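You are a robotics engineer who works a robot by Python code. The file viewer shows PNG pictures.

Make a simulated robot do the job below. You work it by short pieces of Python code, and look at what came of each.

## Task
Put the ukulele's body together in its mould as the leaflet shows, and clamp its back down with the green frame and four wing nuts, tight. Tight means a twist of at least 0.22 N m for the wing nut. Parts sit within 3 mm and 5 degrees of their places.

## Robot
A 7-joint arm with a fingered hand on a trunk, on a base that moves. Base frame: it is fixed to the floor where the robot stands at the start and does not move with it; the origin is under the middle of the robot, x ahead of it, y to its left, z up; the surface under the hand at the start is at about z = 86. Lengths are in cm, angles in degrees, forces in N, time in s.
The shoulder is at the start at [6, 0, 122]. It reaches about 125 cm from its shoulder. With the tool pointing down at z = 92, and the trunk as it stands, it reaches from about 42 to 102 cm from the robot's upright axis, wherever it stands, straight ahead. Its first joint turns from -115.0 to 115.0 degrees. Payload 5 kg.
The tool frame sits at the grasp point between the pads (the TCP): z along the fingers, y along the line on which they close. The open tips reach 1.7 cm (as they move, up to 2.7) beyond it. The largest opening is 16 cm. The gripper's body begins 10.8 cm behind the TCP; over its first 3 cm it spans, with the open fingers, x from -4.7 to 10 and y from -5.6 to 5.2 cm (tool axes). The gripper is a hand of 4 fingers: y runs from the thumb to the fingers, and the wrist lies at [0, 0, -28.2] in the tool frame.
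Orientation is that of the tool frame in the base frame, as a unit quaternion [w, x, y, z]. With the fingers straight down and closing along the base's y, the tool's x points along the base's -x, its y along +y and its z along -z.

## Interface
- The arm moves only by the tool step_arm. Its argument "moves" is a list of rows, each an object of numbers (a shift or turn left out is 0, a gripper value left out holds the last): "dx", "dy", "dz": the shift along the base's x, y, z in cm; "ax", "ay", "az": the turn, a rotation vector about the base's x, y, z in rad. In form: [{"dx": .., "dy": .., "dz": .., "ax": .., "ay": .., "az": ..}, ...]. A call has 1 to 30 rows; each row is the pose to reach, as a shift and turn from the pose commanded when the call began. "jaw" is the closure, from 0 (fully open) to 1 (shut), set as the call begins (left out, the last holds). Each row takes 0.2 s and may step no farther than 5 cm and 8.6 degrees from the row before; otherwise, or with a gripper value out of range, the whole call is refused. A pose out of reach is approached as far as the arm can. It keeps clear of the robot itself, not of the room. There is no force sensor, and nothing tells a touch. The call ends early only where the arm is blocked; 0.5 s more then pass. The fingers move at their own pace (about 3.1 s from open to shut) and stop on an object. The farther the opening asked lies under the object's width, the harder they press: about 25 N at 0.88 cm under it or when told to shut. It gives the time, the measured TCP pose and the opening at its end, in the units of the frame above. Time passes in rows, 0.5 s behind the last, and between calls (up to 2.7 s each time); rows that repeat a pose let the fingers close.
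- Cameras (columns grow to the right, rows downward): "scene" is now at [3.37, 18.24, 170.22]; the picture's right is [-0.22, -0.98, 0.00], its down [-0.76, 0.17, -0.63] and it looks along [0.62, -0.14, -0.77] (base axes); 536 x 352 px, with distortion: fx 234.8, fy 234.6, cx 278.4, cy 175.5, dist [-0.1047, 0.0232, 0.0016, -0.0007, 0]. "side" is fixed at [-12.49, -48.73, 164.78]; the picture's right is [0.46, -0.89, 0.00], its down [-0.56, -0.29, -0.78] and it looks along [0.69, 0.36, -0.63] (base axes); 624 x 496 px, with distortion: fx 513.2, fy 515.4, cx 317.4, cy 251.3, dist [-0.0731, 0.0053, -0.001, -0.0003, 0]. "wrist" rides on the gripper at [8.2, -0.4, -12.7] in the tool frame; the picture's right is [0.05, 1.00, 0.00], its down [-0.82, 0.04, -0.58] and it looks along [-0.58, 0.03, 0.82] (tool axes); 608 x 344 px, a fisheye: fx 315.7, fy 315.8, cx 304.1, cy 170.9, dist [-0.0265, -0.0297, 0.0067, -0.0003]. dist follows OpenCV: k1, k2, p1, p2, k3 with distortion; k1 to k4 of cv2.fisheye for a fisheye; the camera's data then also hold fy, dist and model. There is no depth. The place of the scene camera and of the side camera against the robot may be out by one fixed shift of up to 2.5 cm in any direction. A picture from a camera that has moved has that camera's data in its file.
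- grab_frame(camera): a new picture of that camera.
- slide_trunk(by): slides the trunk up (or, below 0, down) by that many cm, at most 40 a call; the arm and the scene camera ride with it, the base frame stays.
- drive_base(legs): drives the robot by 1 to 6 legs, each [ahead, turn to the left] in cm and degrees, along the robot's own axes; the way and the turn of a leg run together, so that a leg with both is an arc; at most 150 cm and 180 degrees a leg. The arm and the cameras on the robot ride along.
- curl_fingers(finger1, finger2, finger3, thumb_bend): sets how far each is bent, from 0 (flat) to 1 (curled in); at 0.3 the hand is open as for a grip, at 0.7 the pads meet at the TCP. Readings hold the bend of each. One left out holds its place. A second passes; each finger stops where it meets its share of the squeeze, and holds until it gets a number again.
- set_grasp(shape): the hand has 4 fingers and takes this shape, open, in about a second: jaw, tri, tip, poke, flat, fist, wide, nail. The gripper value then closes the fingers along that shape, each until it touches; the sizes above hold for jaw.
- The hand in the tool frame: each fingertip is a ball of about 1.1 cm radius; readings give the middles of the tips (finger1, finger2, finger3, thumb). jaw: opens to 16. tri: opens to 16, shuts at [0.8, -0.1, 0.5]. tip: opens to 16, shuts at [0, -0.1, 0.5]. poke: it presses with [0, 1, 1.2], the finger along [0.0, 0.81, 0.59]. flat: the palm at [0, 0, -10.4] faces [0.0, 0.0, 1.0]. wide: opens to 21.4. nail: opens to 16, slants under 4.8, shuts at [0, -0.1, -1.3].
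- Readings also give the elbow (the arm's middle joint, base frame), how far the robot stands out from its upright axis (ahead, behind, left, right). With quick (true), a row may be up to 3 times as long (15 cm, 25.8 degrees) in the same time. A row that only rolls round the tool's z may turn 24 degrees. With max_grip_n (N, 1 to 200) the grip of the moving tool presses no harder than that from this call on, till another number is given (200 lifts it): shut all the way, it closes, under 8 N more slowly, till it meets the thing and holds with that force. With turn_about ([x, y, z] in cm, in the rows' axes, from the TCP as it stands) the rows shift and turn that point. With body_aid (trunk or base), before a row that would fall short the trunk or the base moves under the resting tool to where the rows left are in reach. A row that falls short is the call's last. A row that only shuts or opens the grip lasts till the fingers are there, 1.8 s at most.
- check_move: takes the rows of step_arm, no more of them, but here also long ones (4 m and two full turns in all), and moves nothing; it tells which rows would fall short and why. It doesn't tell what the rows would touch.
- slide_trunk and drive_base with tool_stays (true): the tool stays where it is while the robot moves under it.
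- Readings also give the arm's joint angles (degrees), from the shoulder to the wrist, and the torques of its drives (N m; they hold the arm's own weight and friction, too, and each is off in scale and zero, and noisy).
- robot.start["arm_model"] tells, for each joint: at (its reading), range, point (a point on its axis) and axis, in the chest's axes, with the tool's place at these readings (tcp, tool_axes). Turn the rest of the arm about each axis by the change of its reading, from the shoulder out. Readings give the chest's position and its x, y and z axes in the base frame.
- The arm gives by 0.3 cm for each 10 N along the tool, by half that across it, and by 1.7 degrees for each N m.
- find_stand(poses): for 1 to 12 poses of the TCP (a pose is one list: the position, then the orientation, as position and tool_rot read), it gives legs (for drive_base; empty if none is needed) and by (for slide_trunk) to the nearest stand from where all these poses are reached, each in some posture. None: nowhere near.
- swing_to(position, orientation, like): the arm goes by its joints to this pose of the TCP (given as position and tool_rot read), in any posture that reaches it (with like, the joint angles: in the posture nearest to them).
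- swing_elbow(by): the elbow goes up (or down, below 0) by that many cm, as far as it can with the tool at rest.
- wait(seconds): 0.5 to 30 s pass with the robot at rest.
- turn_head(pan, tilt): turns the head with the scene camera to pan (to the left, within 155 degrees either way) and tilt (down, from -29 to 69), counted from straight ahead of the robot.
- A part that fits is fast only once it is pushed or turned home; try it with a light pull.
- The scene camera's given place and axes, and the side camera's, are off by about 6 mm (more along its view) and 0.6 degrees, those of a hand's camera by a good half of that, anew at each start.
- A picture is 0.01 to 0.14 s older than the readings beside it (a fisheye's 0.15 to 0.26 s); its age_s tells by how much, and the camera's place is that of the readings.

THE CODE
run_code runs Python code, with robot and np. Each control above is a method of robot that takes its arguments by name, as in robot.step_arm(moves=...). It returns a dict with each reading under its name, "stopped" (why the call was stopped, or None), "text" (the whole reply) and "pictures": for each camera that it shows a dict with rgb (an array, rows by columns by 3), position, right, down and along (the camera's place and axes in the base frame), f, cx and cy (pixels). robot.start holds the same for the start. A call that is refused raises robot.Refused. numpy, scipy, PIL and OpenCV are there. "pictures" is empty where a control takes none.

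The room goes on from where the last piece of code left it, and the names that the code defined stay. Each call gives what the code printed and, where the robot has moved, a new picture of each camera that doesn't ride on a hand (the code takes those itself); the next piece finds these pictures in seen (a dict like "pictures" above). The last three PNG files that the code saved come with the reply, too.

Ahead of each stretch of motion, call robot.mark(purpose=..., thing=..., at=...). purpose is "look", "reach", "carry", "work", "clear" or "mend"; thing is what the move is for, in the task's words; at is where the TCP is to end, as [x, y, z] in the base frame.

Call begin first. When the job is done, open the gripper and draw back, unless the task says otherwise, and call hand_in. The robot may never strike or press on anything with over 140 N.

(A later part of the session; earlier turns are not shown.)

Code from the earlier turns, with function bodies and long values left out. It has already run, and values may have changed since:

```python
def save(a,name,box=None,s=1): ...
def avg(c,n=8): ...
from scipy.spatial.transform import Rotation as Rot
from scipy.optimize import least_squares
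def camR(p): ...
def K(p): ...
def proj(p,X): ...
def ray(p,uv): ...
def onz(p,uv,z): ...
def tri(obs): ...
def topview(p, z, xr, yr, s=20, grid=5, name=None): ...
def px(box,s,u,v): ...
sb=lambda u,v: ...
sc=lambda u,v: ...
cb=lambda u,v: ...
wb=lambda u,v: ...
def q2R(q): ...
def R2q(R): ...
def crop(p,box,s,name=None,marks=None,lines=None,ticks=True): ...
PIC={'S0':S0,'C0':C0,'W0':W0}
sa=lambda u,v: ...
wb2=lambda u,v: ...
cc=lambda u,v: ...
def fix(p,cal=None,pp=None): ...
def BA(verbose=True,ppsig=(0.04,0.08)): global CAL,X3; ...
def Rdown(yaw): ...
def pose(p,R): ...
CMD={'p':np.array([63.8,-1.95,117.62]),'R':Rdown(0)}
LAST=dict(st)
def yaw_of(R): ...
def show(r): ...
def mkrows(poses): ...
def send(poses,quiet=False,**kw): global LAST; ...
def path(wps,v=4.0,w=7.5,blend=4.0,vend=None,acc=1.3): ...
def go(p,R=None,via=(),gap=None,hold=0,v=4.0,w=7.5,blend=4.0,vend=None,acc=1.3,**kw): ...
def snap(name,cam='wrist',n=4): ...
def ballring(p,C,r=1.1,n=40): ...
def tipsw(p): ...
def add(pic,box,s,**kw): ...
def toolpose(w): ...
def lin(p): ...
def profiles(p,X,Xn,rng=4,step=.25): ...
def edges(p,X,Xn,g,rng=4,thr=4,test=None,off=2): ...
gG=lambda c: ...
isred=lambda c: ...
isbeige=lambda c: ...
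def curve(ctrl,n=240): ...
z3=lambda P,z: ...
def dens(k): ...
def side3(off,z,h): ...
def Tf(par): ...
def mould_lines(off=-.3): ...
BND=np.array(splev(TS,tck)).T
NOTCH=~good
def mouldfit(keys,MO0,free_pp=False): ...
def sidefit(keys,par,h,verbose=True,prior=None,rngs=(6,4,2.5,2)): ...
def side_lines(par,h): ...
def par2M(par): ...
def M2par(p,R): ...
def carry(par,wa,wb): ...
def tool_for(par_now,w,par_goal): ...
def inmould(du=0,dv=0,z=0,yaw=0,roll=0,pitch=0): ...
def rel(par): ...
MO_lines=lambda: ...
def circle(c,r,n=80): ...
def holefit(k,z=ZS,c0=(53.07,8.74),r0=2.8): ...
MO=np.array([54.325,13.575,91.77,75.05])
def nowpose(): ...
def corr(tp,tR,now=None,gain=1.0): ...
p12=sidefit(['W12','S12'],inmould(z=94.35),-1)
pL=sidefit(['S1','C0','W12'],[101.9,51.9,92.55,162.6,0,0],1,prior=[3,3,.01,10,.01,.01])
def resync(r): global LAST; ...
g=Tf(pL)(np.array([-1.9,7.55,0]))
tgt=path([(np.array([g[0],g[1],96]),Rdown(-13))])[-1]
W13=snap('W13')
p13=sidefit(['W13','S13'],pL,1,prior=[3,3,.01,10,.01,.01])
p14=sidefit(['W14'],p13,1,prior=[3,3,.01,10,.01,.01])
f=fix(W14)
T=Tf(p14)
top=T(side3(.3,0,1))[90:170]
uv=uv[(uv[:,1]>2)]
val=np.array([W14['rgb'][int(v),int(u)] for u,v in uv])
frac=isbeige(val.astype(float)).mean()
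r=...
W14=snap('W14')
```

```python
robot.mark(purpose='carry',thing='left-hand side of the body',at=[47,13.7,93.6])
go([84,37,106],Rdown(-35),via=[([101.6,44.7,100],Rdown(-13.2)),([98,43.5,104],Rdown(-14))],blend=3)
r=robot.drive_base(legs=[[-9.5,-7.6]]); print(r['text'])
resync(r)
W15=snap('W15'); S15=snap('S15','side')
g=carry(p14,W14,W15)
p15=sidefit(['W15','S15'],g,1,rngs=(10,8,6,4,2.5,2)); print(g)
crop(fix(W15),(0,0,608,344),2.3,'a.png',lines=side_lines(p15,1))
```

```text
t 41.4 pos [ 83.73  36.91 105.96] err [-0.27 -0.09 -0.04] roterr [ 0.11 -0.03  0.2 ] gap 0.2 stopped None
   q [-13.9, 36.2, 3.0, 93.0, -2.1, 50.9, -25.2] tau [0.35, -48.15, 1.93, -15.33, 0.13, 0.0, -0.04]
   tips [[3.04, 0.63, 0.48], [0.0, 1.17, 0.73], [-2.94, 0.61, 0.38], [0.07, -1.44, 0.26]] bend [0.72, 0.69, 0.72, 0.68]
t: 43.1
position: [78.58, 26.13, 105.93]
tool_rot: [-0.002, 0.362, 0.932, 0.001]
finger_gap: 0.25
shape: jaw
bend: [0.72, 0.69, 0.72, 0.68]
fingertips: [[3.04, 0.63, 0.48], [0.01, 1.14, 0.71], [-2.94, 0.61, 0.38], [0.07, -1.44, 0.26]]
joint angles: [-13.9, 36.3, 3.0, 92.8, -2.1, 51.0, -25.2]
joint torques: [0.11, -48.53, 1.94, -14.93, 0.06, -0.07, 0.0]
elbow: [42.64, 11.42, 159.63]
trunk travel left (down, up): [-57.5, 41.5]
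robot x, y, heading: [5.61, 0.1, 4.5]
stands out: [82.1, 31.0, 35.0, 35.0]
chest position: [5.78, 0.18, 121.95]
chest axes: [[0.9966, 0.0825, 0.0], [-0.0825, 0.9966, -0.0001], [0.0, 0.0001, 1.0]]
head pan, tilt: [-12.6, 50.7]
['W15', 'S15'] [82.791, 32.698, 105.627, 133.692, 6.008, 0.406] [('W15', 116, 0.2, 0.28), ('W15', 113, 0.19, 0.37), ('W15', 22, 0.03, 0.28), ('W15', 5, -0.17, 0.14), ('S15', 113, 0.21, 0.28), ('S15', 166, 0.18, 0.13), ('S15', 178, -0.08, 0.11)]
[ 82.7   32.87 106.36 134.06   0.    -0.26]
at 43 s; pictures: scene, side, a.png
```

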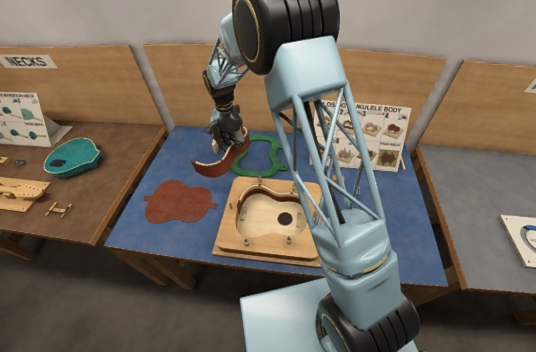

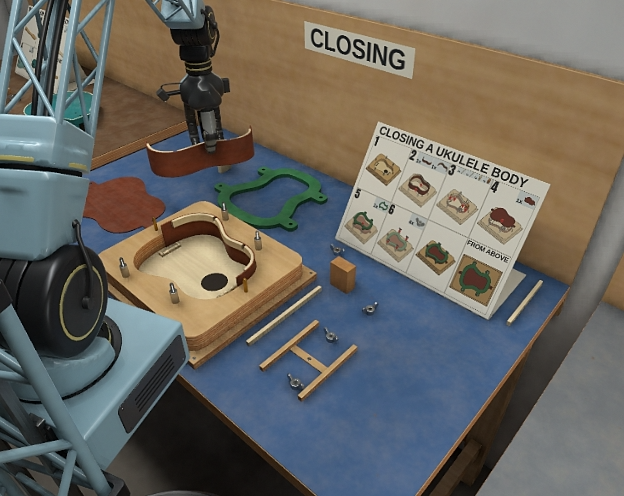

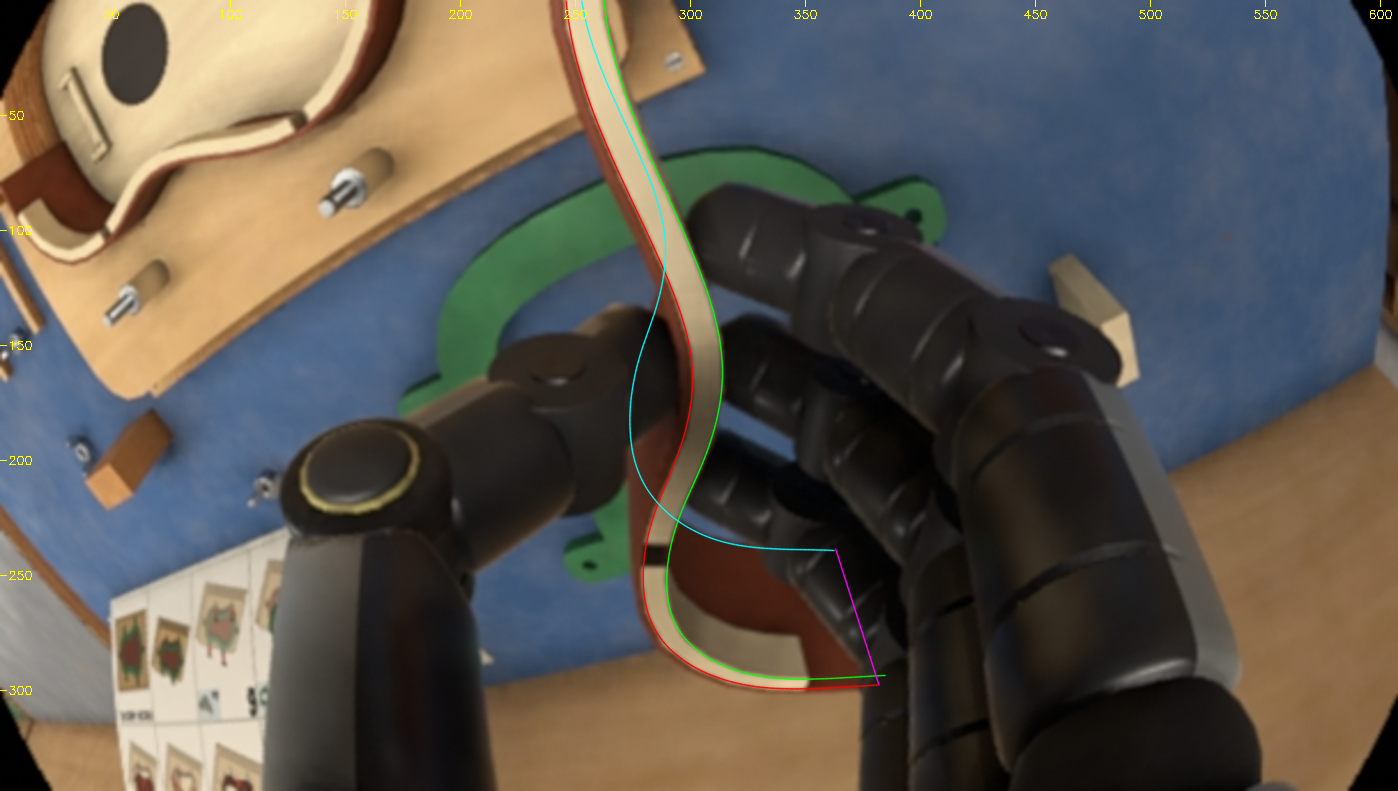

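```python
tp,tR=tool_for(p15,W15,inmould(dv=.55,z=MO[2]+6.5+.8)); print(tp,yaw_of(tR))
print(robot.check_move(moves=mkrows([(tp+[0,0,6],tR),(tp+[0,0,-5],tR)]))['text'])
go(tp,tR,via=[(tp+[2,.5,6.5],tR)],v=3.5,vend=.4,hold=3,blend=2.5)
W16=snap('W16'); S16=snap('S16','side')
p16=sidefit(['W16','S16'],carry(p15,W15,W16),1); print(rel(p16))
print(holefit('W16'))
crop(fix(W16),(0,0,608,344),2.3,'a.png',lines=side_lines(p16,1)+MO_lines()+side_lines(p12,-1))
crop(fix(S16),(110,190,280,320),8,'b.png',lines=side_lines(p16,1))
```

```text
[45.94 14.01 98.49] -100.91111255619306
would fall short: row 2 (row 2: joint 4 at its end (1 is at the shoulder); short by 11.0 cm and 0.0 degrees; the last pose is in reach with the trunk moved by 10.0 cm; with body_aid the robot looks for a place from which the rows are in reach)
fingertips at the last pose, as now bent (base frame): [[47.2, 16.8, 93.0], [47.2, 13.8, 92.9], [46.1, 10.9, 93.1], [44.7, 14.3, 93.0]]
t 46.4 pos [ 46.81  14.25 101.06] err [0.87 0.24 2.57] roterr [-0.3   0.37  0.17] gap 0.15 stopped None
   q [-30.9, 11.6, -12.6, 146.7, -2.9, 17.3, 36.8] tau [1.3, -21.93, 0.98, -8.14, 0.07, -0.31, -0.08]
   tips [[3.04, 0.63, 0.48], [0.01, 1.14, 0.71], [-2.94, 0.61, 0.38], [0.01, -1.43, 0.37]] bend [0.72, 0.69, 0.72, 0.69]
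['W16', 'S16'] [54.372, 13.95, 101.644, 75.277, -0.122, 1.014] [('W16', 120, 0.14, 0.31), ('W16', 109, 0.07, 0.44), ('W16', 23, 0.08, 0.25), ('W16', 4, -0.37, 0.11), ('S16', 115, -0.35, 0.28), ('S16', 73, 0.43, 0.42), ('S16', 18, -0.18, 0.11), ('S16', 132, 0.14, 0.1)]
[ 0.37  0.05  9.87  0.23 -0.12  1.01]
(array([53.07,  8.74,  2.8 ]), 0, array([363.77, 119.59]))
at 46 s; pictures: scene, side, a.png, b.png
```

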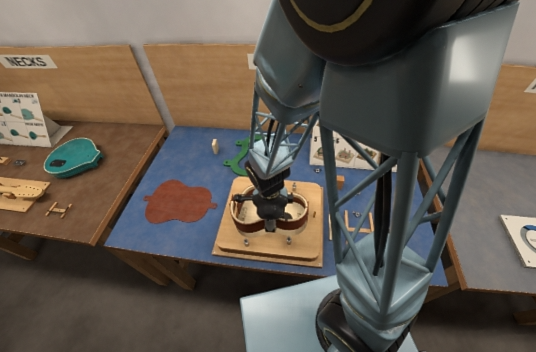

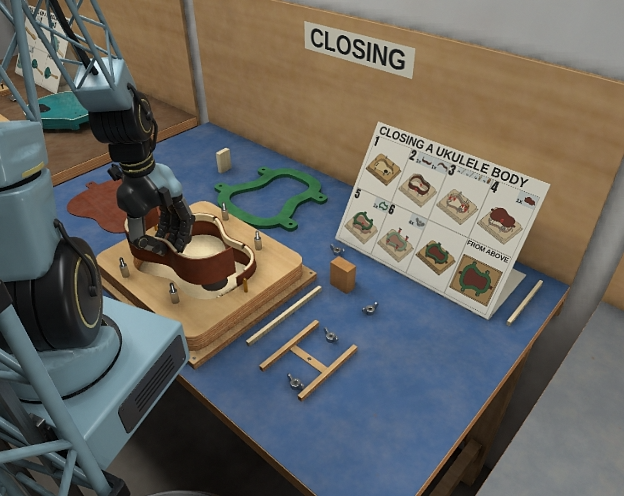

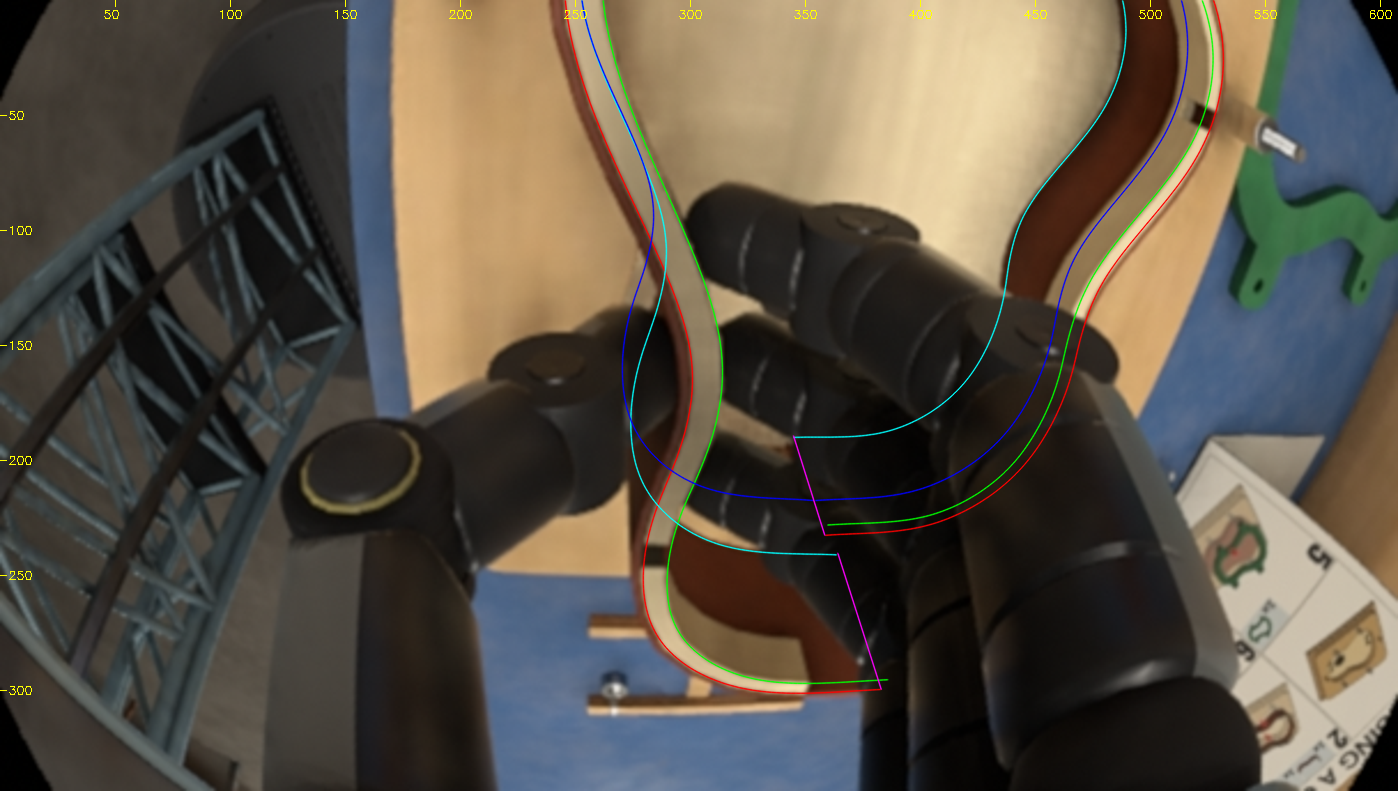

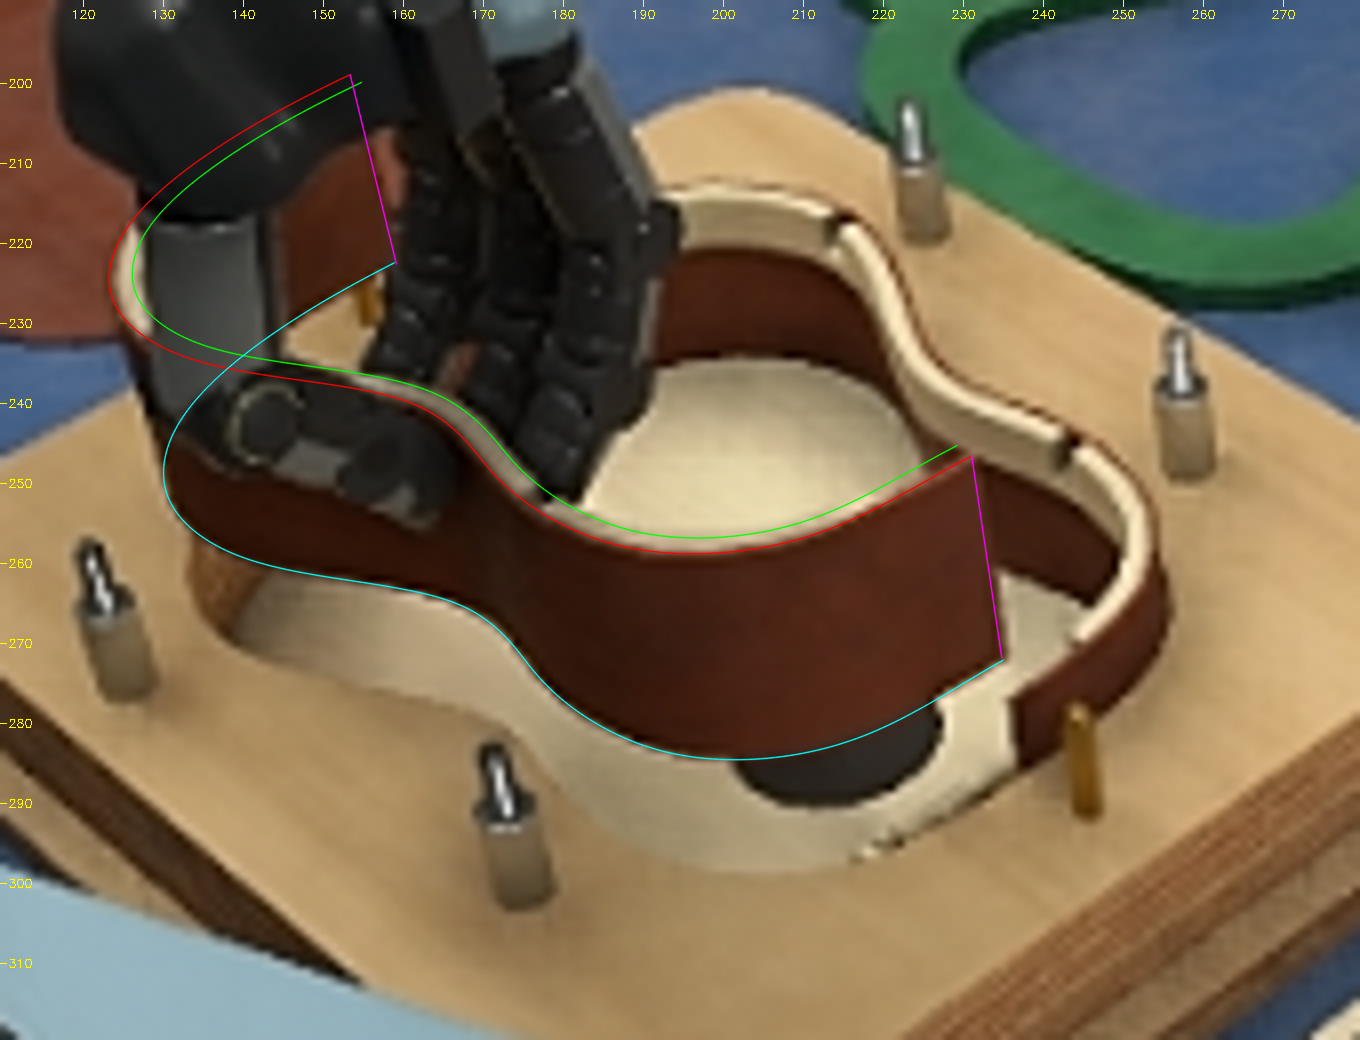

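```python
print(LAST['text'][:400])
r=robot.drive_base(legs=[[-5.9,-4.5]],tool_stays=True); print(r['text'])
resync(r)
W17=snap('W17'); S17=snap('S17','side')
p17=sidefit(['W17','S17'],carry(p16,W16,W17),1); print(rel(p17))
print(robot.check_move(moves=[dict(dx=0,dy=0,dz=0)])['text'], CMD['p']+np.array(r['fingertips'])@CMD['R'].T)
```

```text
t: 46.4
position: [46.81, 14.25, 101.06]
tool_rot: [0.04, 0.769, 0.637, 0.031]
finger_gap: 0.15
shape: jaw
bend: [0.72, 0.69, 0.72, 0.69]
fingertips: [[3.04, 0.63, 0.48], [0.01, 1.14, 0.71], [-2.94, 0.61, 0.38], [0.01, -1.43, 0.37]]
joint angles: [-30.9, 11.6, -12.6, 146.7, -2.9, 17.3, 36.8]
joint torques: [1.3, -21.93, 0.98, -8.14, 0.07, -0.31, -0.08]
elbow: [23.98, 7.9, 170.29]
out of reach, app
t: 48.7
position: [47.11, 14.29, 101.02]
tool_rot: [0.04, 0.77, 0.636, 0.033]
finger_gap: 0.14
shape: jaw
bend: [0.72, 0.69, 0.72, 0.69]
fingertips: [[2.97, 0.55, 0.47], [0.01, 1.14, 0.71], [-2.94, 0.61, 0.38], [0.01, -1.43, 0.37]]
joint angles: [-30.0, 15.7, -9.7, 139.4, -1.5, 20.1, 33.3]
joint torques: [-0.94, -26.07, -0.33, -9.85, -0.02, -0.47, 0.03]
elbow: [21.92, 8.17, 168.94]
trunk travel left (down, up): [-57.5, 41.5]
robot x, y, heading: [0.16, -0.38, 0.4]
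stands out: [53.3, 31.0, 35.0, 35.0]
chest position: [0.06, -0.07, 122.02]
chest axes: [[1.0, 0.0052, -0.0001], [-0.0052, 1.0, -0.0001], [0.0001, 0.0001, 1.0]]
head pan, tilt: [-12.6, 50.7]
['W17', 'S17'] [54.86, 14.002, 101.586, 75.376, -0.269, 0.998] [('W17', 120, 0.06, 0.39), ('W17', 112, 0.18, 0.52), ('W17', 23, -0.06, 0.25), ('W17', 4, 0.17, 0.07), ('S17', 118, 0.43, 0.27), ('S17', 78, -0.27, 0.46), ('S17', 17, 0.25, 0.14), ('S17', 132, -0.17, 0.16)]
[ 0.55 -0.41  9.82  0.33 -0.27  1.  ]
every row is in reach
fingertips at the last pose, as now bent (base frame): [[48.2, 17.1, 100.6], [48.2, 14.0, 100.4], [47.1, 11.2, 100.7], [45.8, 14.5, 100.5]] [[ 48.22  17.06 100.62]
 [ 48.26  14.04 100.44]
 [ 47.15  11.25 100.72]
 [ 45.72  14.53 100.51]]
at 49 s; pictures: scene, side
```

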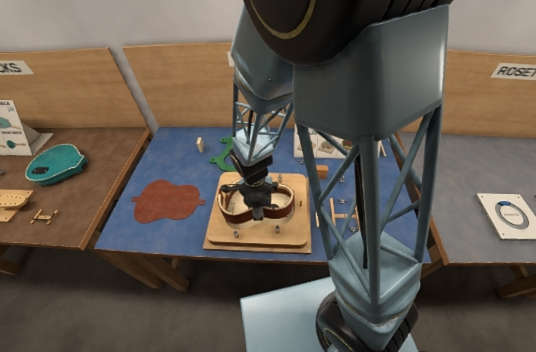

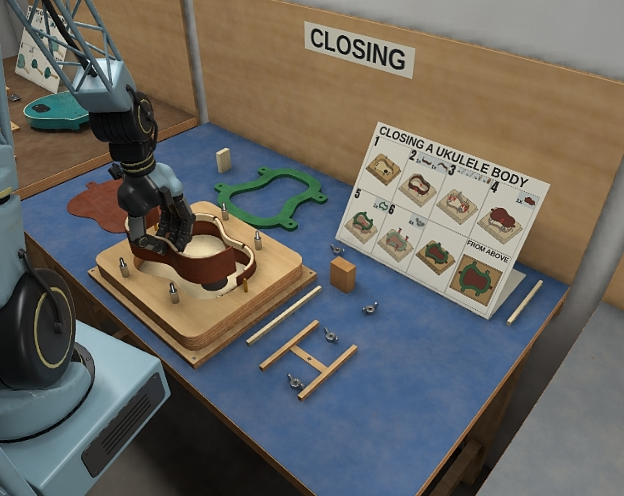

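```python
def collect_side(f,par,h,rng=3):
    T=Tf(par); top=T(side3(0,0,h)); Nw=T(side3(1,0,h))-top; M=[]
    vis=np.sum(Nw*(f['position']-top),1)/np.linalg.norm(f['position']-top,axis=1); ok=~NOTCH&(BND[:,1]>3.2)
    i,uv,n=edges(f,top,top+Nw*.1,gG,rng=rng,thr=8,test=lambda a,b:isbeige(b)&(a[...,0]>1.2*a[...,1])); m=ok[i]; M.append((top[i[m]],uv[m],n[m]))
    t2=T(side3(.6,0,h)); i,uv,n=edges(f,t2,t2-Nw*.1,lambda c:c[...,0],rng=rng,thr=6,test=lambda a,b:isbeige(b)); m=ok[i]; M.append((t2[i[m]],uv[m],n[m]))
    b=T(side3(0,-6.5,h)); i,uv,n=edges(f,b,b-[0,0,.2],gG,rng=rng,thr=5,test=lambda a,b:isred(a)&(a[...,1]<70)&(b[...,1]>a[...,1]*1.4)); m=vis[i]>.2; M.append((b[i[m]],uv[m],n[m]))
    return M
def localize(k,sides,pts=(),hole=True,verbose=True):
    w=PIC[k]; pp=np.zeros(6)
    for rng in (4,2.5):
        f=fix(w,pp=pp); M=[]
        for par,h in sides: M+=collect_side(f,par,h,rng)
        if hole:
            c=circle(X3['hole'],2.97); i,uv,n=edges(f,c,circle(X3['hole'],3.1),gG,rng=rng,thr=10,test=lambda a,b:(a[...,1]<85)&(a[...,1]>35)&(b[...,1]>130)); M.append((c[i],uv,n))
        X=np.vstack([m[0] for m in M]); uv=np.vstack([m[1] for m in M]); n=np.vstack([m[2] for m in M])
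        def res(v):
            g=fix(w,pp=v)
            return np.r_[np.sum((proj(g,X)-uv)*n,1)/1.5,v/np.repeat([.07,.15],3),np.ravel([(proj(g,P)-q)/.5 for P,q in pts])]
        s=least_squares(res,pp,loss='soft_l1',f_scale=1); pp=s.x
    w['pp']=pp
    if verbose: print('pp',k,pp,len(X),(s.fun[:len(X)]*1.5).std())
SR=sidefit(['W12','S12'],[*p12[:2],94.25,p12[3],0,0],-1,prior=[1,1,.01,1,.01,.01]); print(rel(SR))
tp,tR=tool_for(p17,W17,inmould(dv=.55,z=MO[2]+6.5+.7)); c1,cR=corr(tp,tR)
print(robot.check_move(moves=mkrows([(c1,cR),(c1+[0,0,-5],cR)]))['text'])
go(c1,cR,via=[(c1+[0,0,2.2],cR)],v=1.2,vend=.3,hold=3,blend=.6)
W18=snap('W18'); S18=snap('S18','side')
localize('W18',[(SR,-1)])
p18=sidefit(['W18','S18'],carry(p17,W17,W18),1); print(rel(p18))
crop(fix(W18),(200,0,608,344),3,'a.png',lines=side_lines(p18,1)+MO_lines()+side_lines(SR,-1))
crop(fix(S18),(110,190,280,320),8,'b.png')
```

```text
['W12', 'S12'] [54.29, 13.594, 94.217, 74.351, 0.0, 0.002] [('W12', 87, 0.07, 0.26), ('W12', 70, 0.05, 0.3), ('W12', 53, 0.32, 0.15), ('S12', 175, -0.15, 0.17), ('S12', 173, 0.18, 0.31), ('S12', 127, 0.06, 0.12)]
[ 0.01  0.04  2.45 -0.7   0.    0.  ]
every row is in reach
fingertips at the last pose, as now bent (base frame): [[47.1, 16.9, 93.0], [47.2, 13.8, 92.8], [46.1, 11.0, 93.0], [44.7, 14.3, 92.9]]
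t 50.6 pos [46.05 14.14 98.41] err [ 0.04  0.12 -0.01] roterr [0.2  0.25 0.05] gap 0.14 stopped None
   q [-27.2, 18.3, -7.3, 141.5, 1.2, 15.2, 30.8] tau [-0.37, -28.58, -0.06, -9.14, -0.1, -0.38, -0.05]
   tips [[2.97, 0.55, 0.47], [0.01, 1.14, 0.71], [-2.94, 0.61, 0.38], [0.01, -1.43, 0.37]] bend [0.72, 0.69, 0.72, 0.69]
pp W18 [ 0.01  0.04 -0.01  0.13 -0.02  0.02] 265 0.2630736256780096
['W18', 'S18'] [53.6, 13.79, 99.012, 74.945, 0.192, -0.396] [('W18', 111, 0.17, 0.32), ('W18', 114, 0.1, 0.48), ('W18', 24, 0.0, 0.25), ('W18', 4, -0.41, 0.11), ('S18', 110, -0.1, 0.22), ('S18', 81, 0.27, 0.42), ('S18', 21, -0.09, 0.07), ('S18', 153, 0.09, 0.15)]
[ 0.02  0.76  7.24 -0.11  0.19 -0.4 ]
at 51 s; pictures: scene, side, a.png, b.png
```

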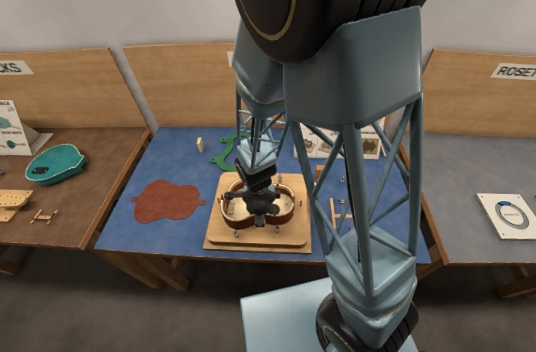

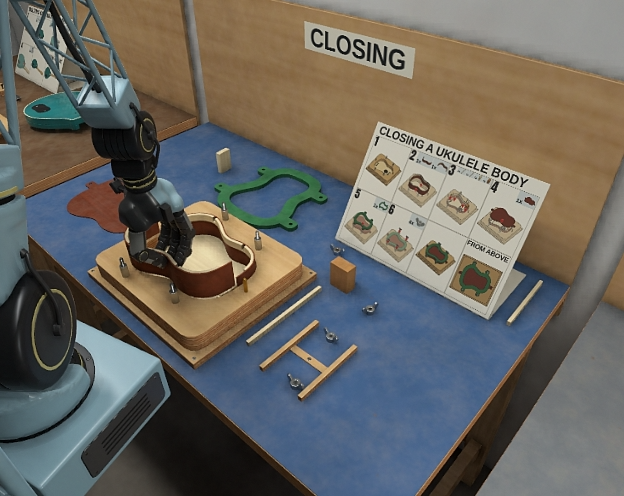

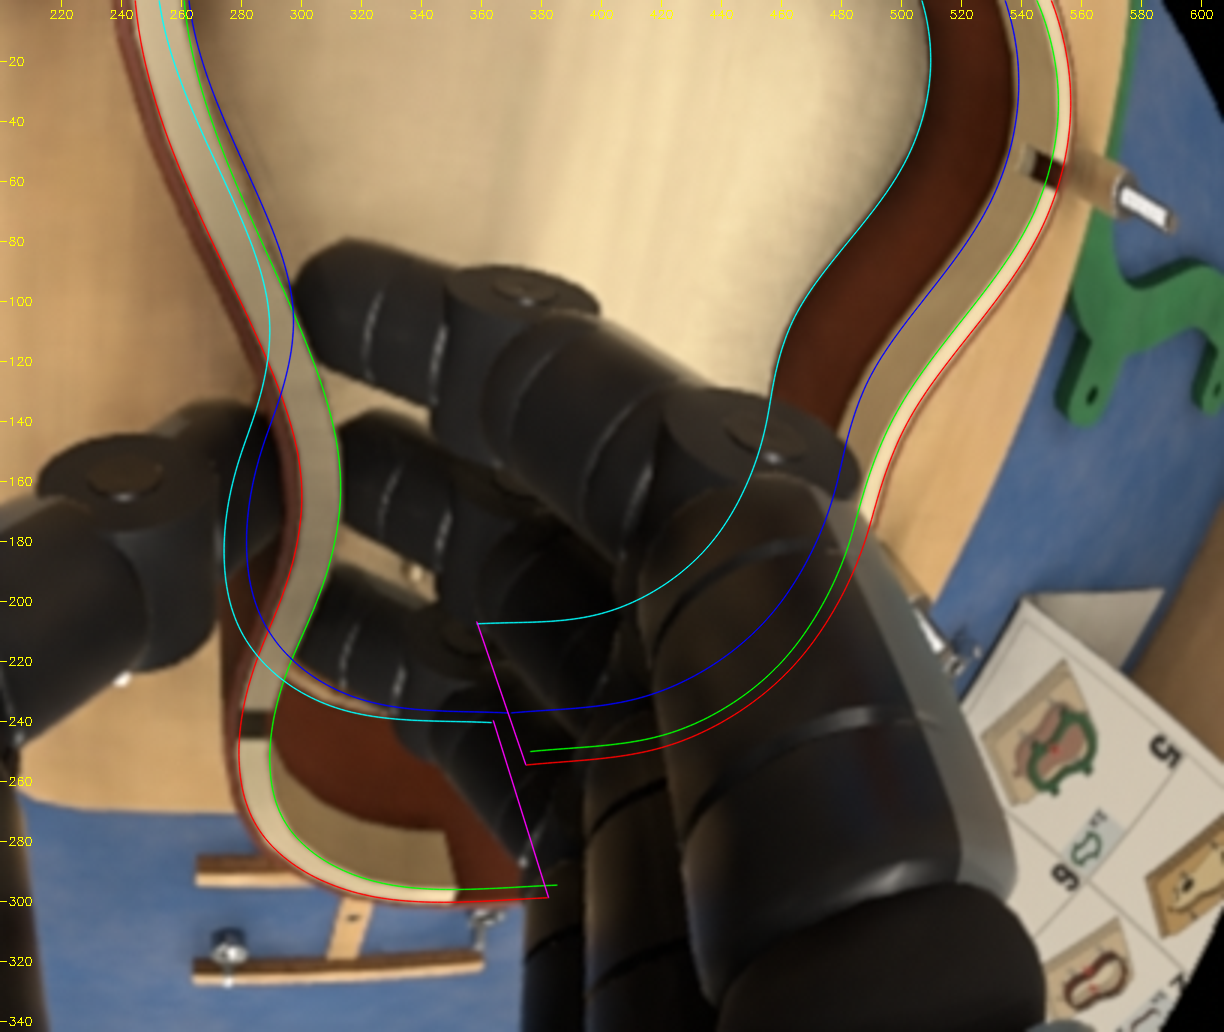

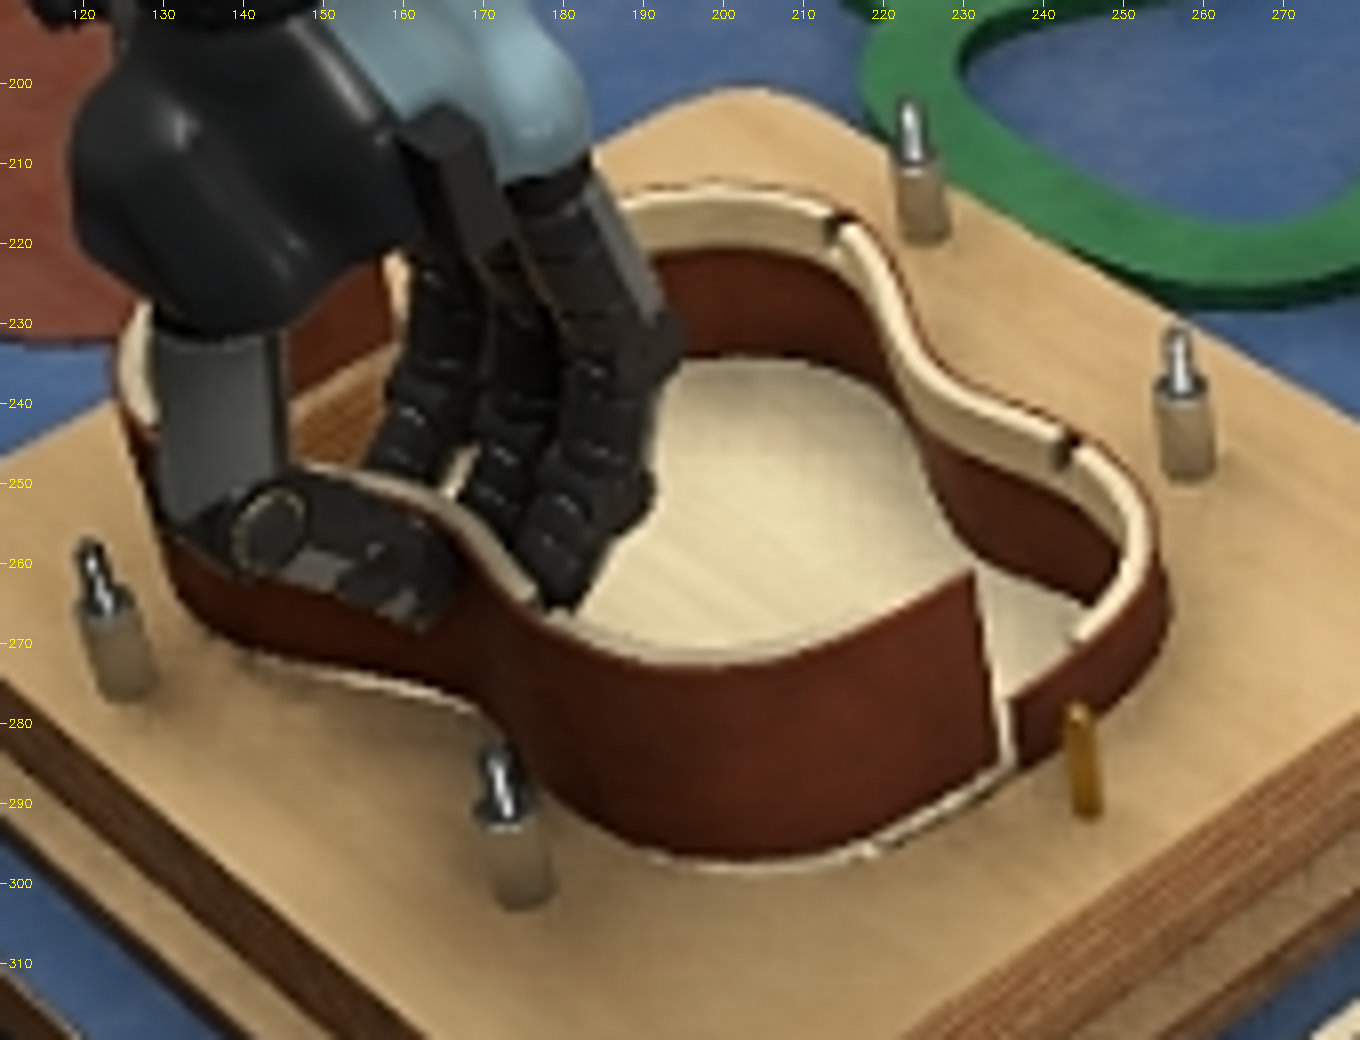

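```python
tp,tR=tool_for(p18,W18,inmould(du=.0,dv=-.02,z=MO[2]+6.5+.25,yaw=0)); 
now=((toolpose(W18)[0]),toolpose(W18)[1])
c1,cR=corr(tp,tR,now); print(c1-CMD['p'])
go(c1,cR,v=.35,hold=3)
W19=snap('W19'); S19=snap('S19','side')
localize('W19',[(SR,-1)])
p19=sidefit(['W19','S19'],carry(p18,W18,W19),1); print(rel(p19))
print(rel(sidefit(['W19','S19'],SR,-1,prior=[1,1,.01,1,.01,.01])))
crop(fix(W19),(220,0,420,320),3.5,'a.png',lines=side_lines(p19,1)+MO_lines())
crop(fix(S19),(110,190,280,320),8,'b.png')
```

```text
[ 0.74 -0.24 -0.51]
t 51.9 pos [46.73 13.86 98.02] err [-0.02  0.07  0.11] roterr [ 0.12  0.06 -0.08] gap 0.14 stopped None
   q [-27.8, 19.2, -8.2, 140.9, 0.4, 14.7, 31.2] tau [0.62, -28.35, -0.03, -7.95, 0.06, -0.48, -0.06]
   tips [[2.97, 0.55, 0.47], [0.01, 1.14, 0.71], [-2.94, 0.61, 0.38], [0.03, -1.5, 0.42]] bend [0.72, 0.7, 0.72, 0.69]
pp W19 [-0.07  0.   -0.04  0.34  0.12 -0.3 ] 254 0.3309565091501471
['W19', 'S19'] [54.289, 13.587, 98.404, 75.121, 0.922, -0.282] [('W19', 108, 0.16, 0.33), ('W19', 109, 0.07, 0.39), ('W19', 24, 0.11, 0.31), ('W19', 4, -0.18, 0.1), ('S19', 113, -0.35, 0.25), ('S19', 75, 0.36, 0.34), ('S19', 18, -0.24, 0.05), ('S19', 162, 0.12, 0.25)]
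[ 0.    0.04  6.63  0.07  0.92 -0.28]
['W19', 'S19'] [54.364, 13.562, 94.196, 74.827, 0.001, 0.003] [('W19', 84, 0.06, 0.23), ('W19', 84, 0.46, 0.31), ('W19', 85, -0.11, 0.15), ('S19', 145, 0.19, 0.24), ('S19', 152, -0.16, 0.39), ('S19', 75, 0.31, 0.11)]
[-0.   -0.04  2.43 -0.22  0.    0.  ]
at 52 s; pictures: scene, side, a.png, b.png
```

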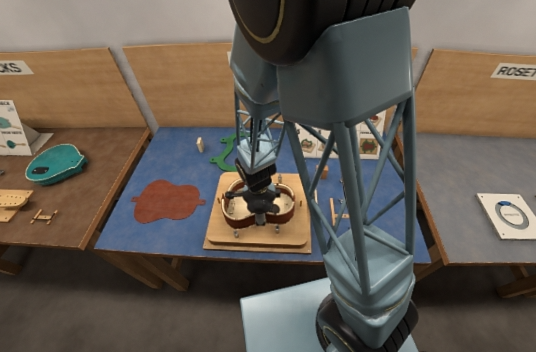

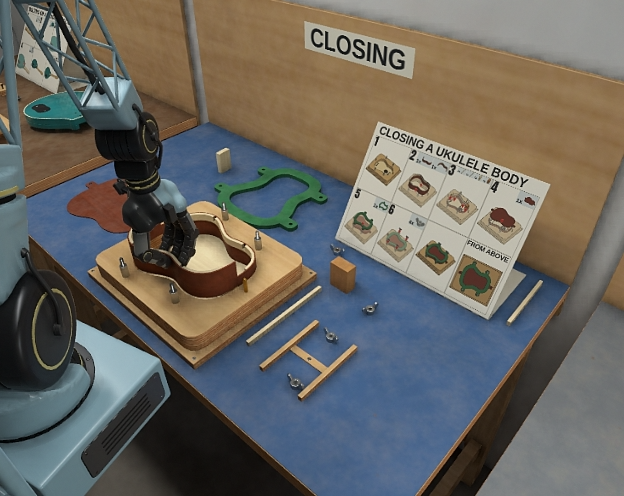

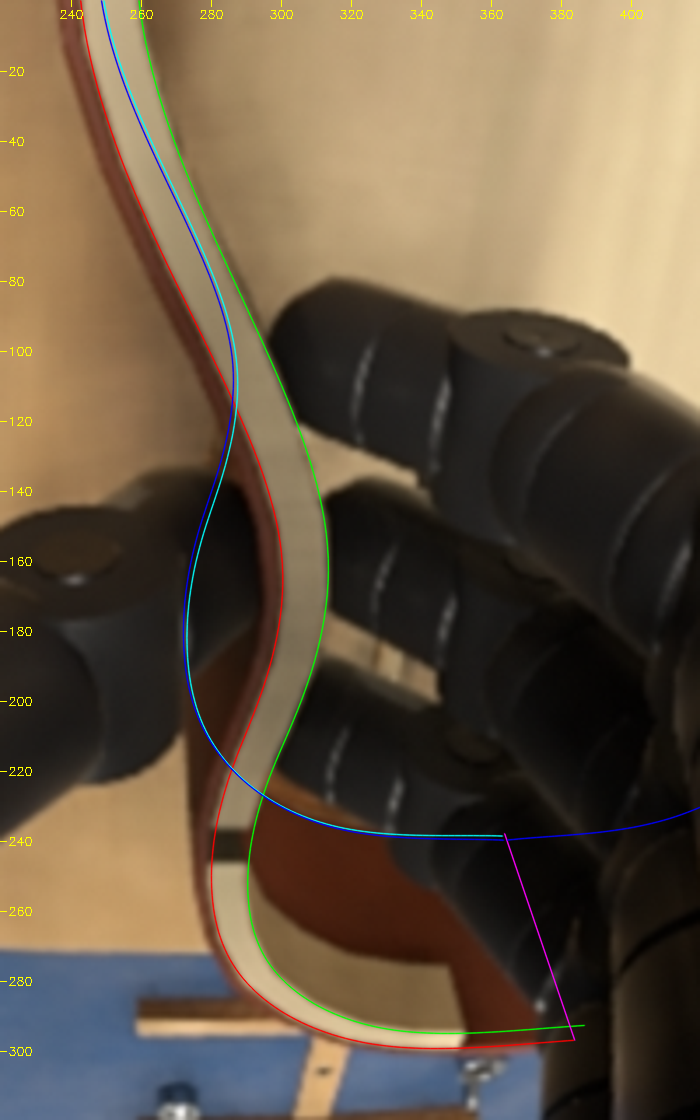

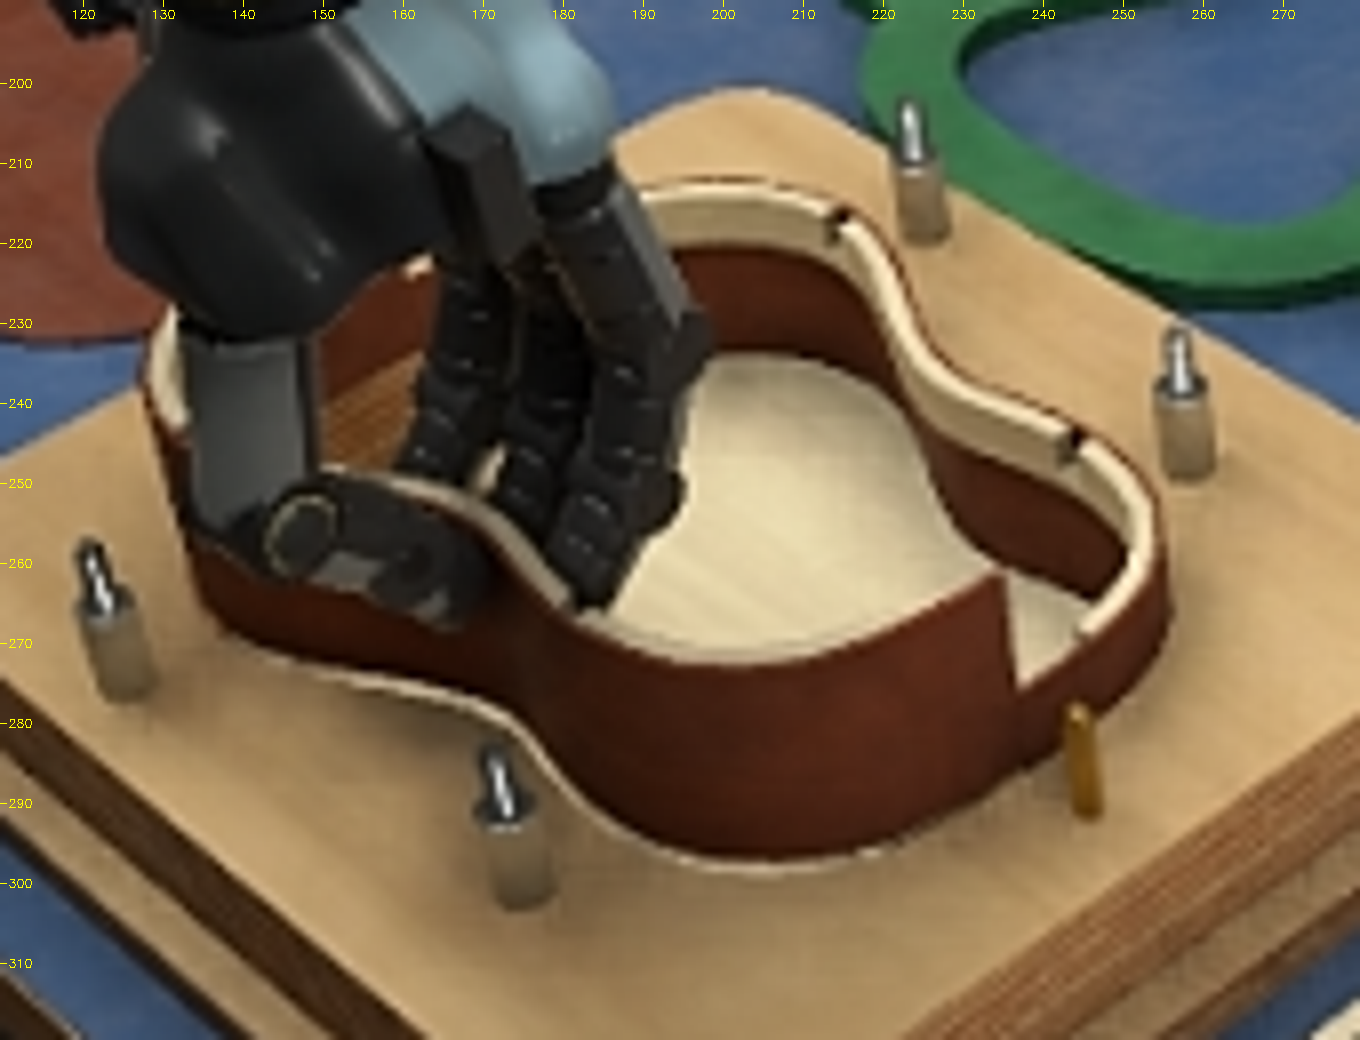

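```python
SR=np.array([54.37,13.555,94.22,74.85,0,0])
tp,tR=tool_for(p19,W19,inmould(du=.0,dv=0.0,z=MO[2]+6.5+.1,yaw=0,roll=0.1)); 
c1,cR=corr(tp,tR,toolpose(W19)); print(c1-CMD['p'])
go(c1+[0,0,-1.0],cR,via=[(c1,cR)],v=.3,blend=.1,hold=2)
W20=snap('W20'); S20=snap('S20','side')
localize('W20',[(SR,-1)])
p20=sidefit(['W20','S20'],carry(p19,W19,W20),1); print(rel(p20))
crop(fix(S20),(110,190,280,320),8,'b.png')
```

```text
[ 0.04 -0.01 -0.13]
t 53.4 pos [46.6  13.88 96.98] err [-0.19  0.1   0.2 ] roterr [-0.11  0.19  0.03] gap 0.14 stopped None
   q [-29.6, 20.7, -9.6, 141.2, -0.4, 12.8, 32.6] tau [1.12, -28.63, -1.89, -9.72, -0.15, -1.01, 0.06]
   tips [[2.97, 0.55, 0.47], [0.01, 1.14, 0.71], [-2.94, 0.61, 0.38], [0.03, -1.5, 0.42]] bend [0.72, 0.7, 0.72, 0.69]
pp W20 [-0.01  0.07 -0.03  0.26  0.15  0.08] 262 0.3416780499996214
['W20', 'S20'] [54.223, 13.629, 97.869, 75.46, -1.403, -0.449] [('W20', 111, 0.09, 0.3), ('W20', 110, 0.12, 0.42), ('W20', 13, 0.78, 0.45), ('S20', 106, -0.13, 0.36), ('S20', 72, 0.1, 0.56), ('S20', 1, 0.18, 0.0), ('S20', 111, 0.3, 0.31)]
[ 0.03  0.11  6.1   0.41 -1.4  -0.45]
at 53 s; pictures: scene, side, b.png
```

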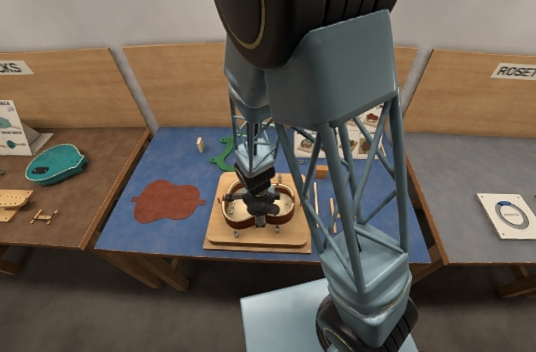

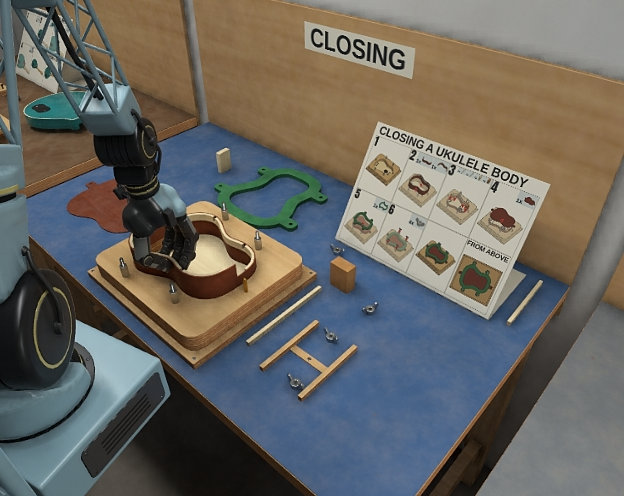

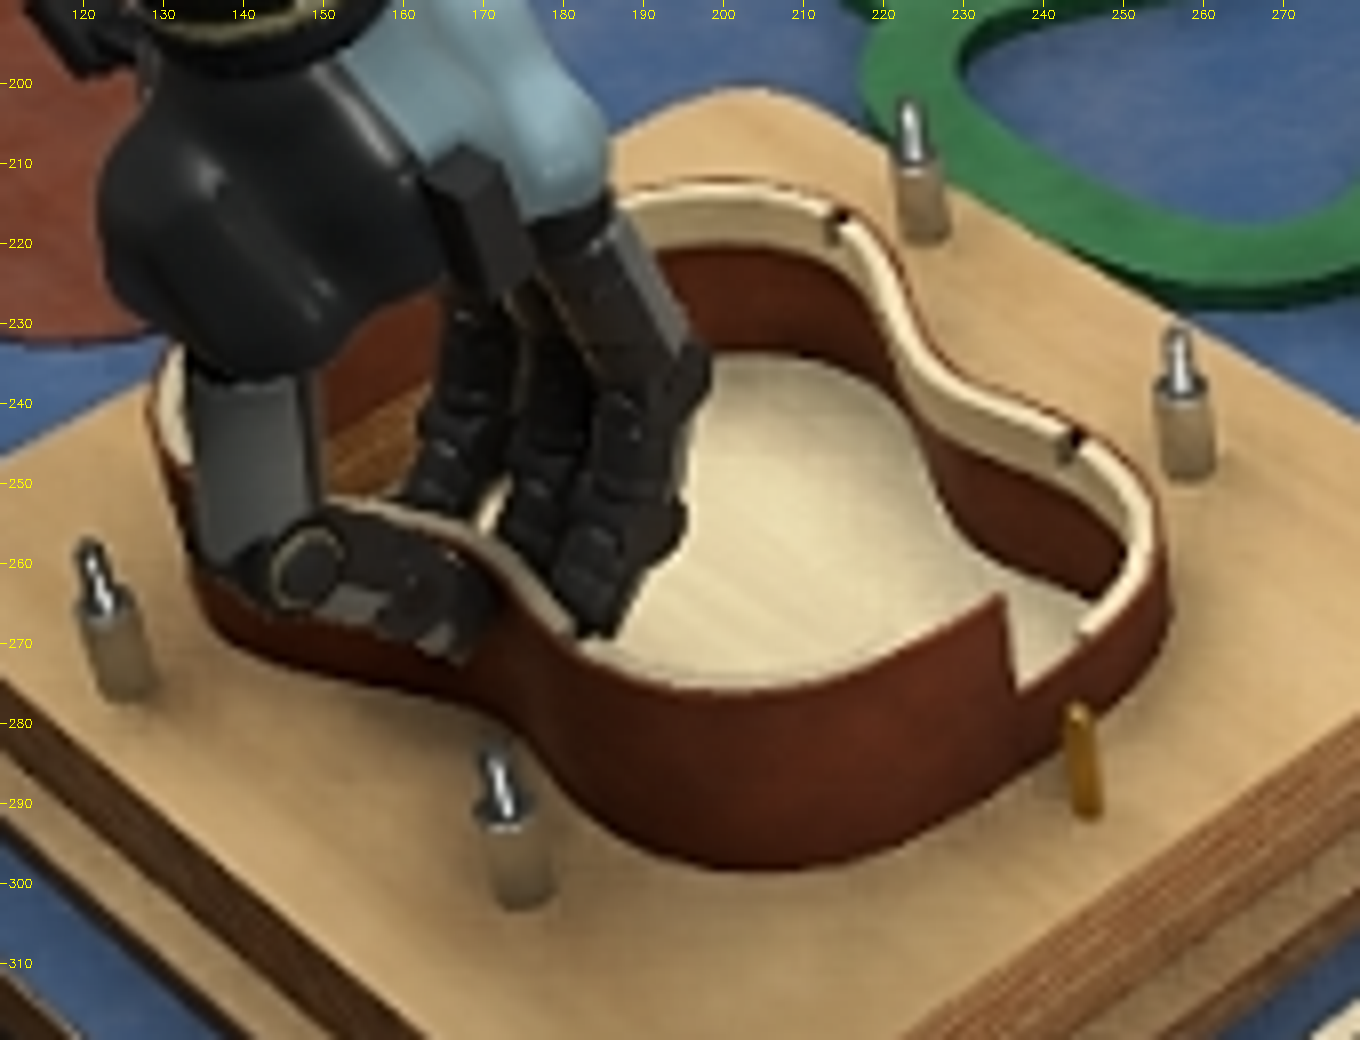

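```python
uax=Tf(np.r_[0,0,0,MO[3]])(np.array([1.,0,0])); vax=Tf(np.r_[0,0,0,MO[3]])(np.array([0,1.,0]))
cR=Rot.from_rotvec(uax*np.radians(.8)).as_matrix()@CMD['R']
go(CMD['p']+vax*.1+[0,0,-1.6],cR,via=[(CMD['p']+vax*.12+[0,0,-.2],cR)],v=.5,blend=.1,hold=1)
W21=snap('W21'); S21=snap('S21','side')
localize('W21',[(SR,-1)])
p21=sidefit(['W21','S21'],carry(p20,W20,W21),1); print(rel(p21))
crop(fix(S21),(110,190,280,320),8,'b.png')
```

```text
t 54.6 pos [46.64 13.84 95.15] err [-0.06  0.03 -0.03] roterr [-0.08  0.21  0.13] gap 0.14 stopped None
   q [-27.3, 23.1, -7.5, 141.0, 0.6, 11.1, 31.2] tau [1.21, -29.99, -0.49, -6.5, -0.15, -0.27, -0.05]
   tips [[2.97, 0.55, 0.47], [0.01, 1.14, 0.71], [-2.94, 0.61, 0.38], [0.03, -1.5, 0.42]] bend [0.72, 0.7, 0.72, 0.69]
pp W21 [-0.04  0.03  0.07  0.19  0.09 -0.03] 266 0.18057454494446148
['W21', 'S21'] [54.233, 13.531, 95.791, 75.269, 0.079, 0.593] [('W21', 120, 0.16, 0.31), ('W21', 113, 0.09, 0.46), ('W21', 22, -0.08, 0.16), ('W21', 1, 0.1, 0.0), ('S21', 120, -0.23, 0.22), ('S21', 115, 0.25, 0.38), ('S21', 18, -0.03, 0.1)]
[-0.07  0.08  4.02  0.22  0.08  0.59]
at 55 s; pictures: scene, side, b.png
```

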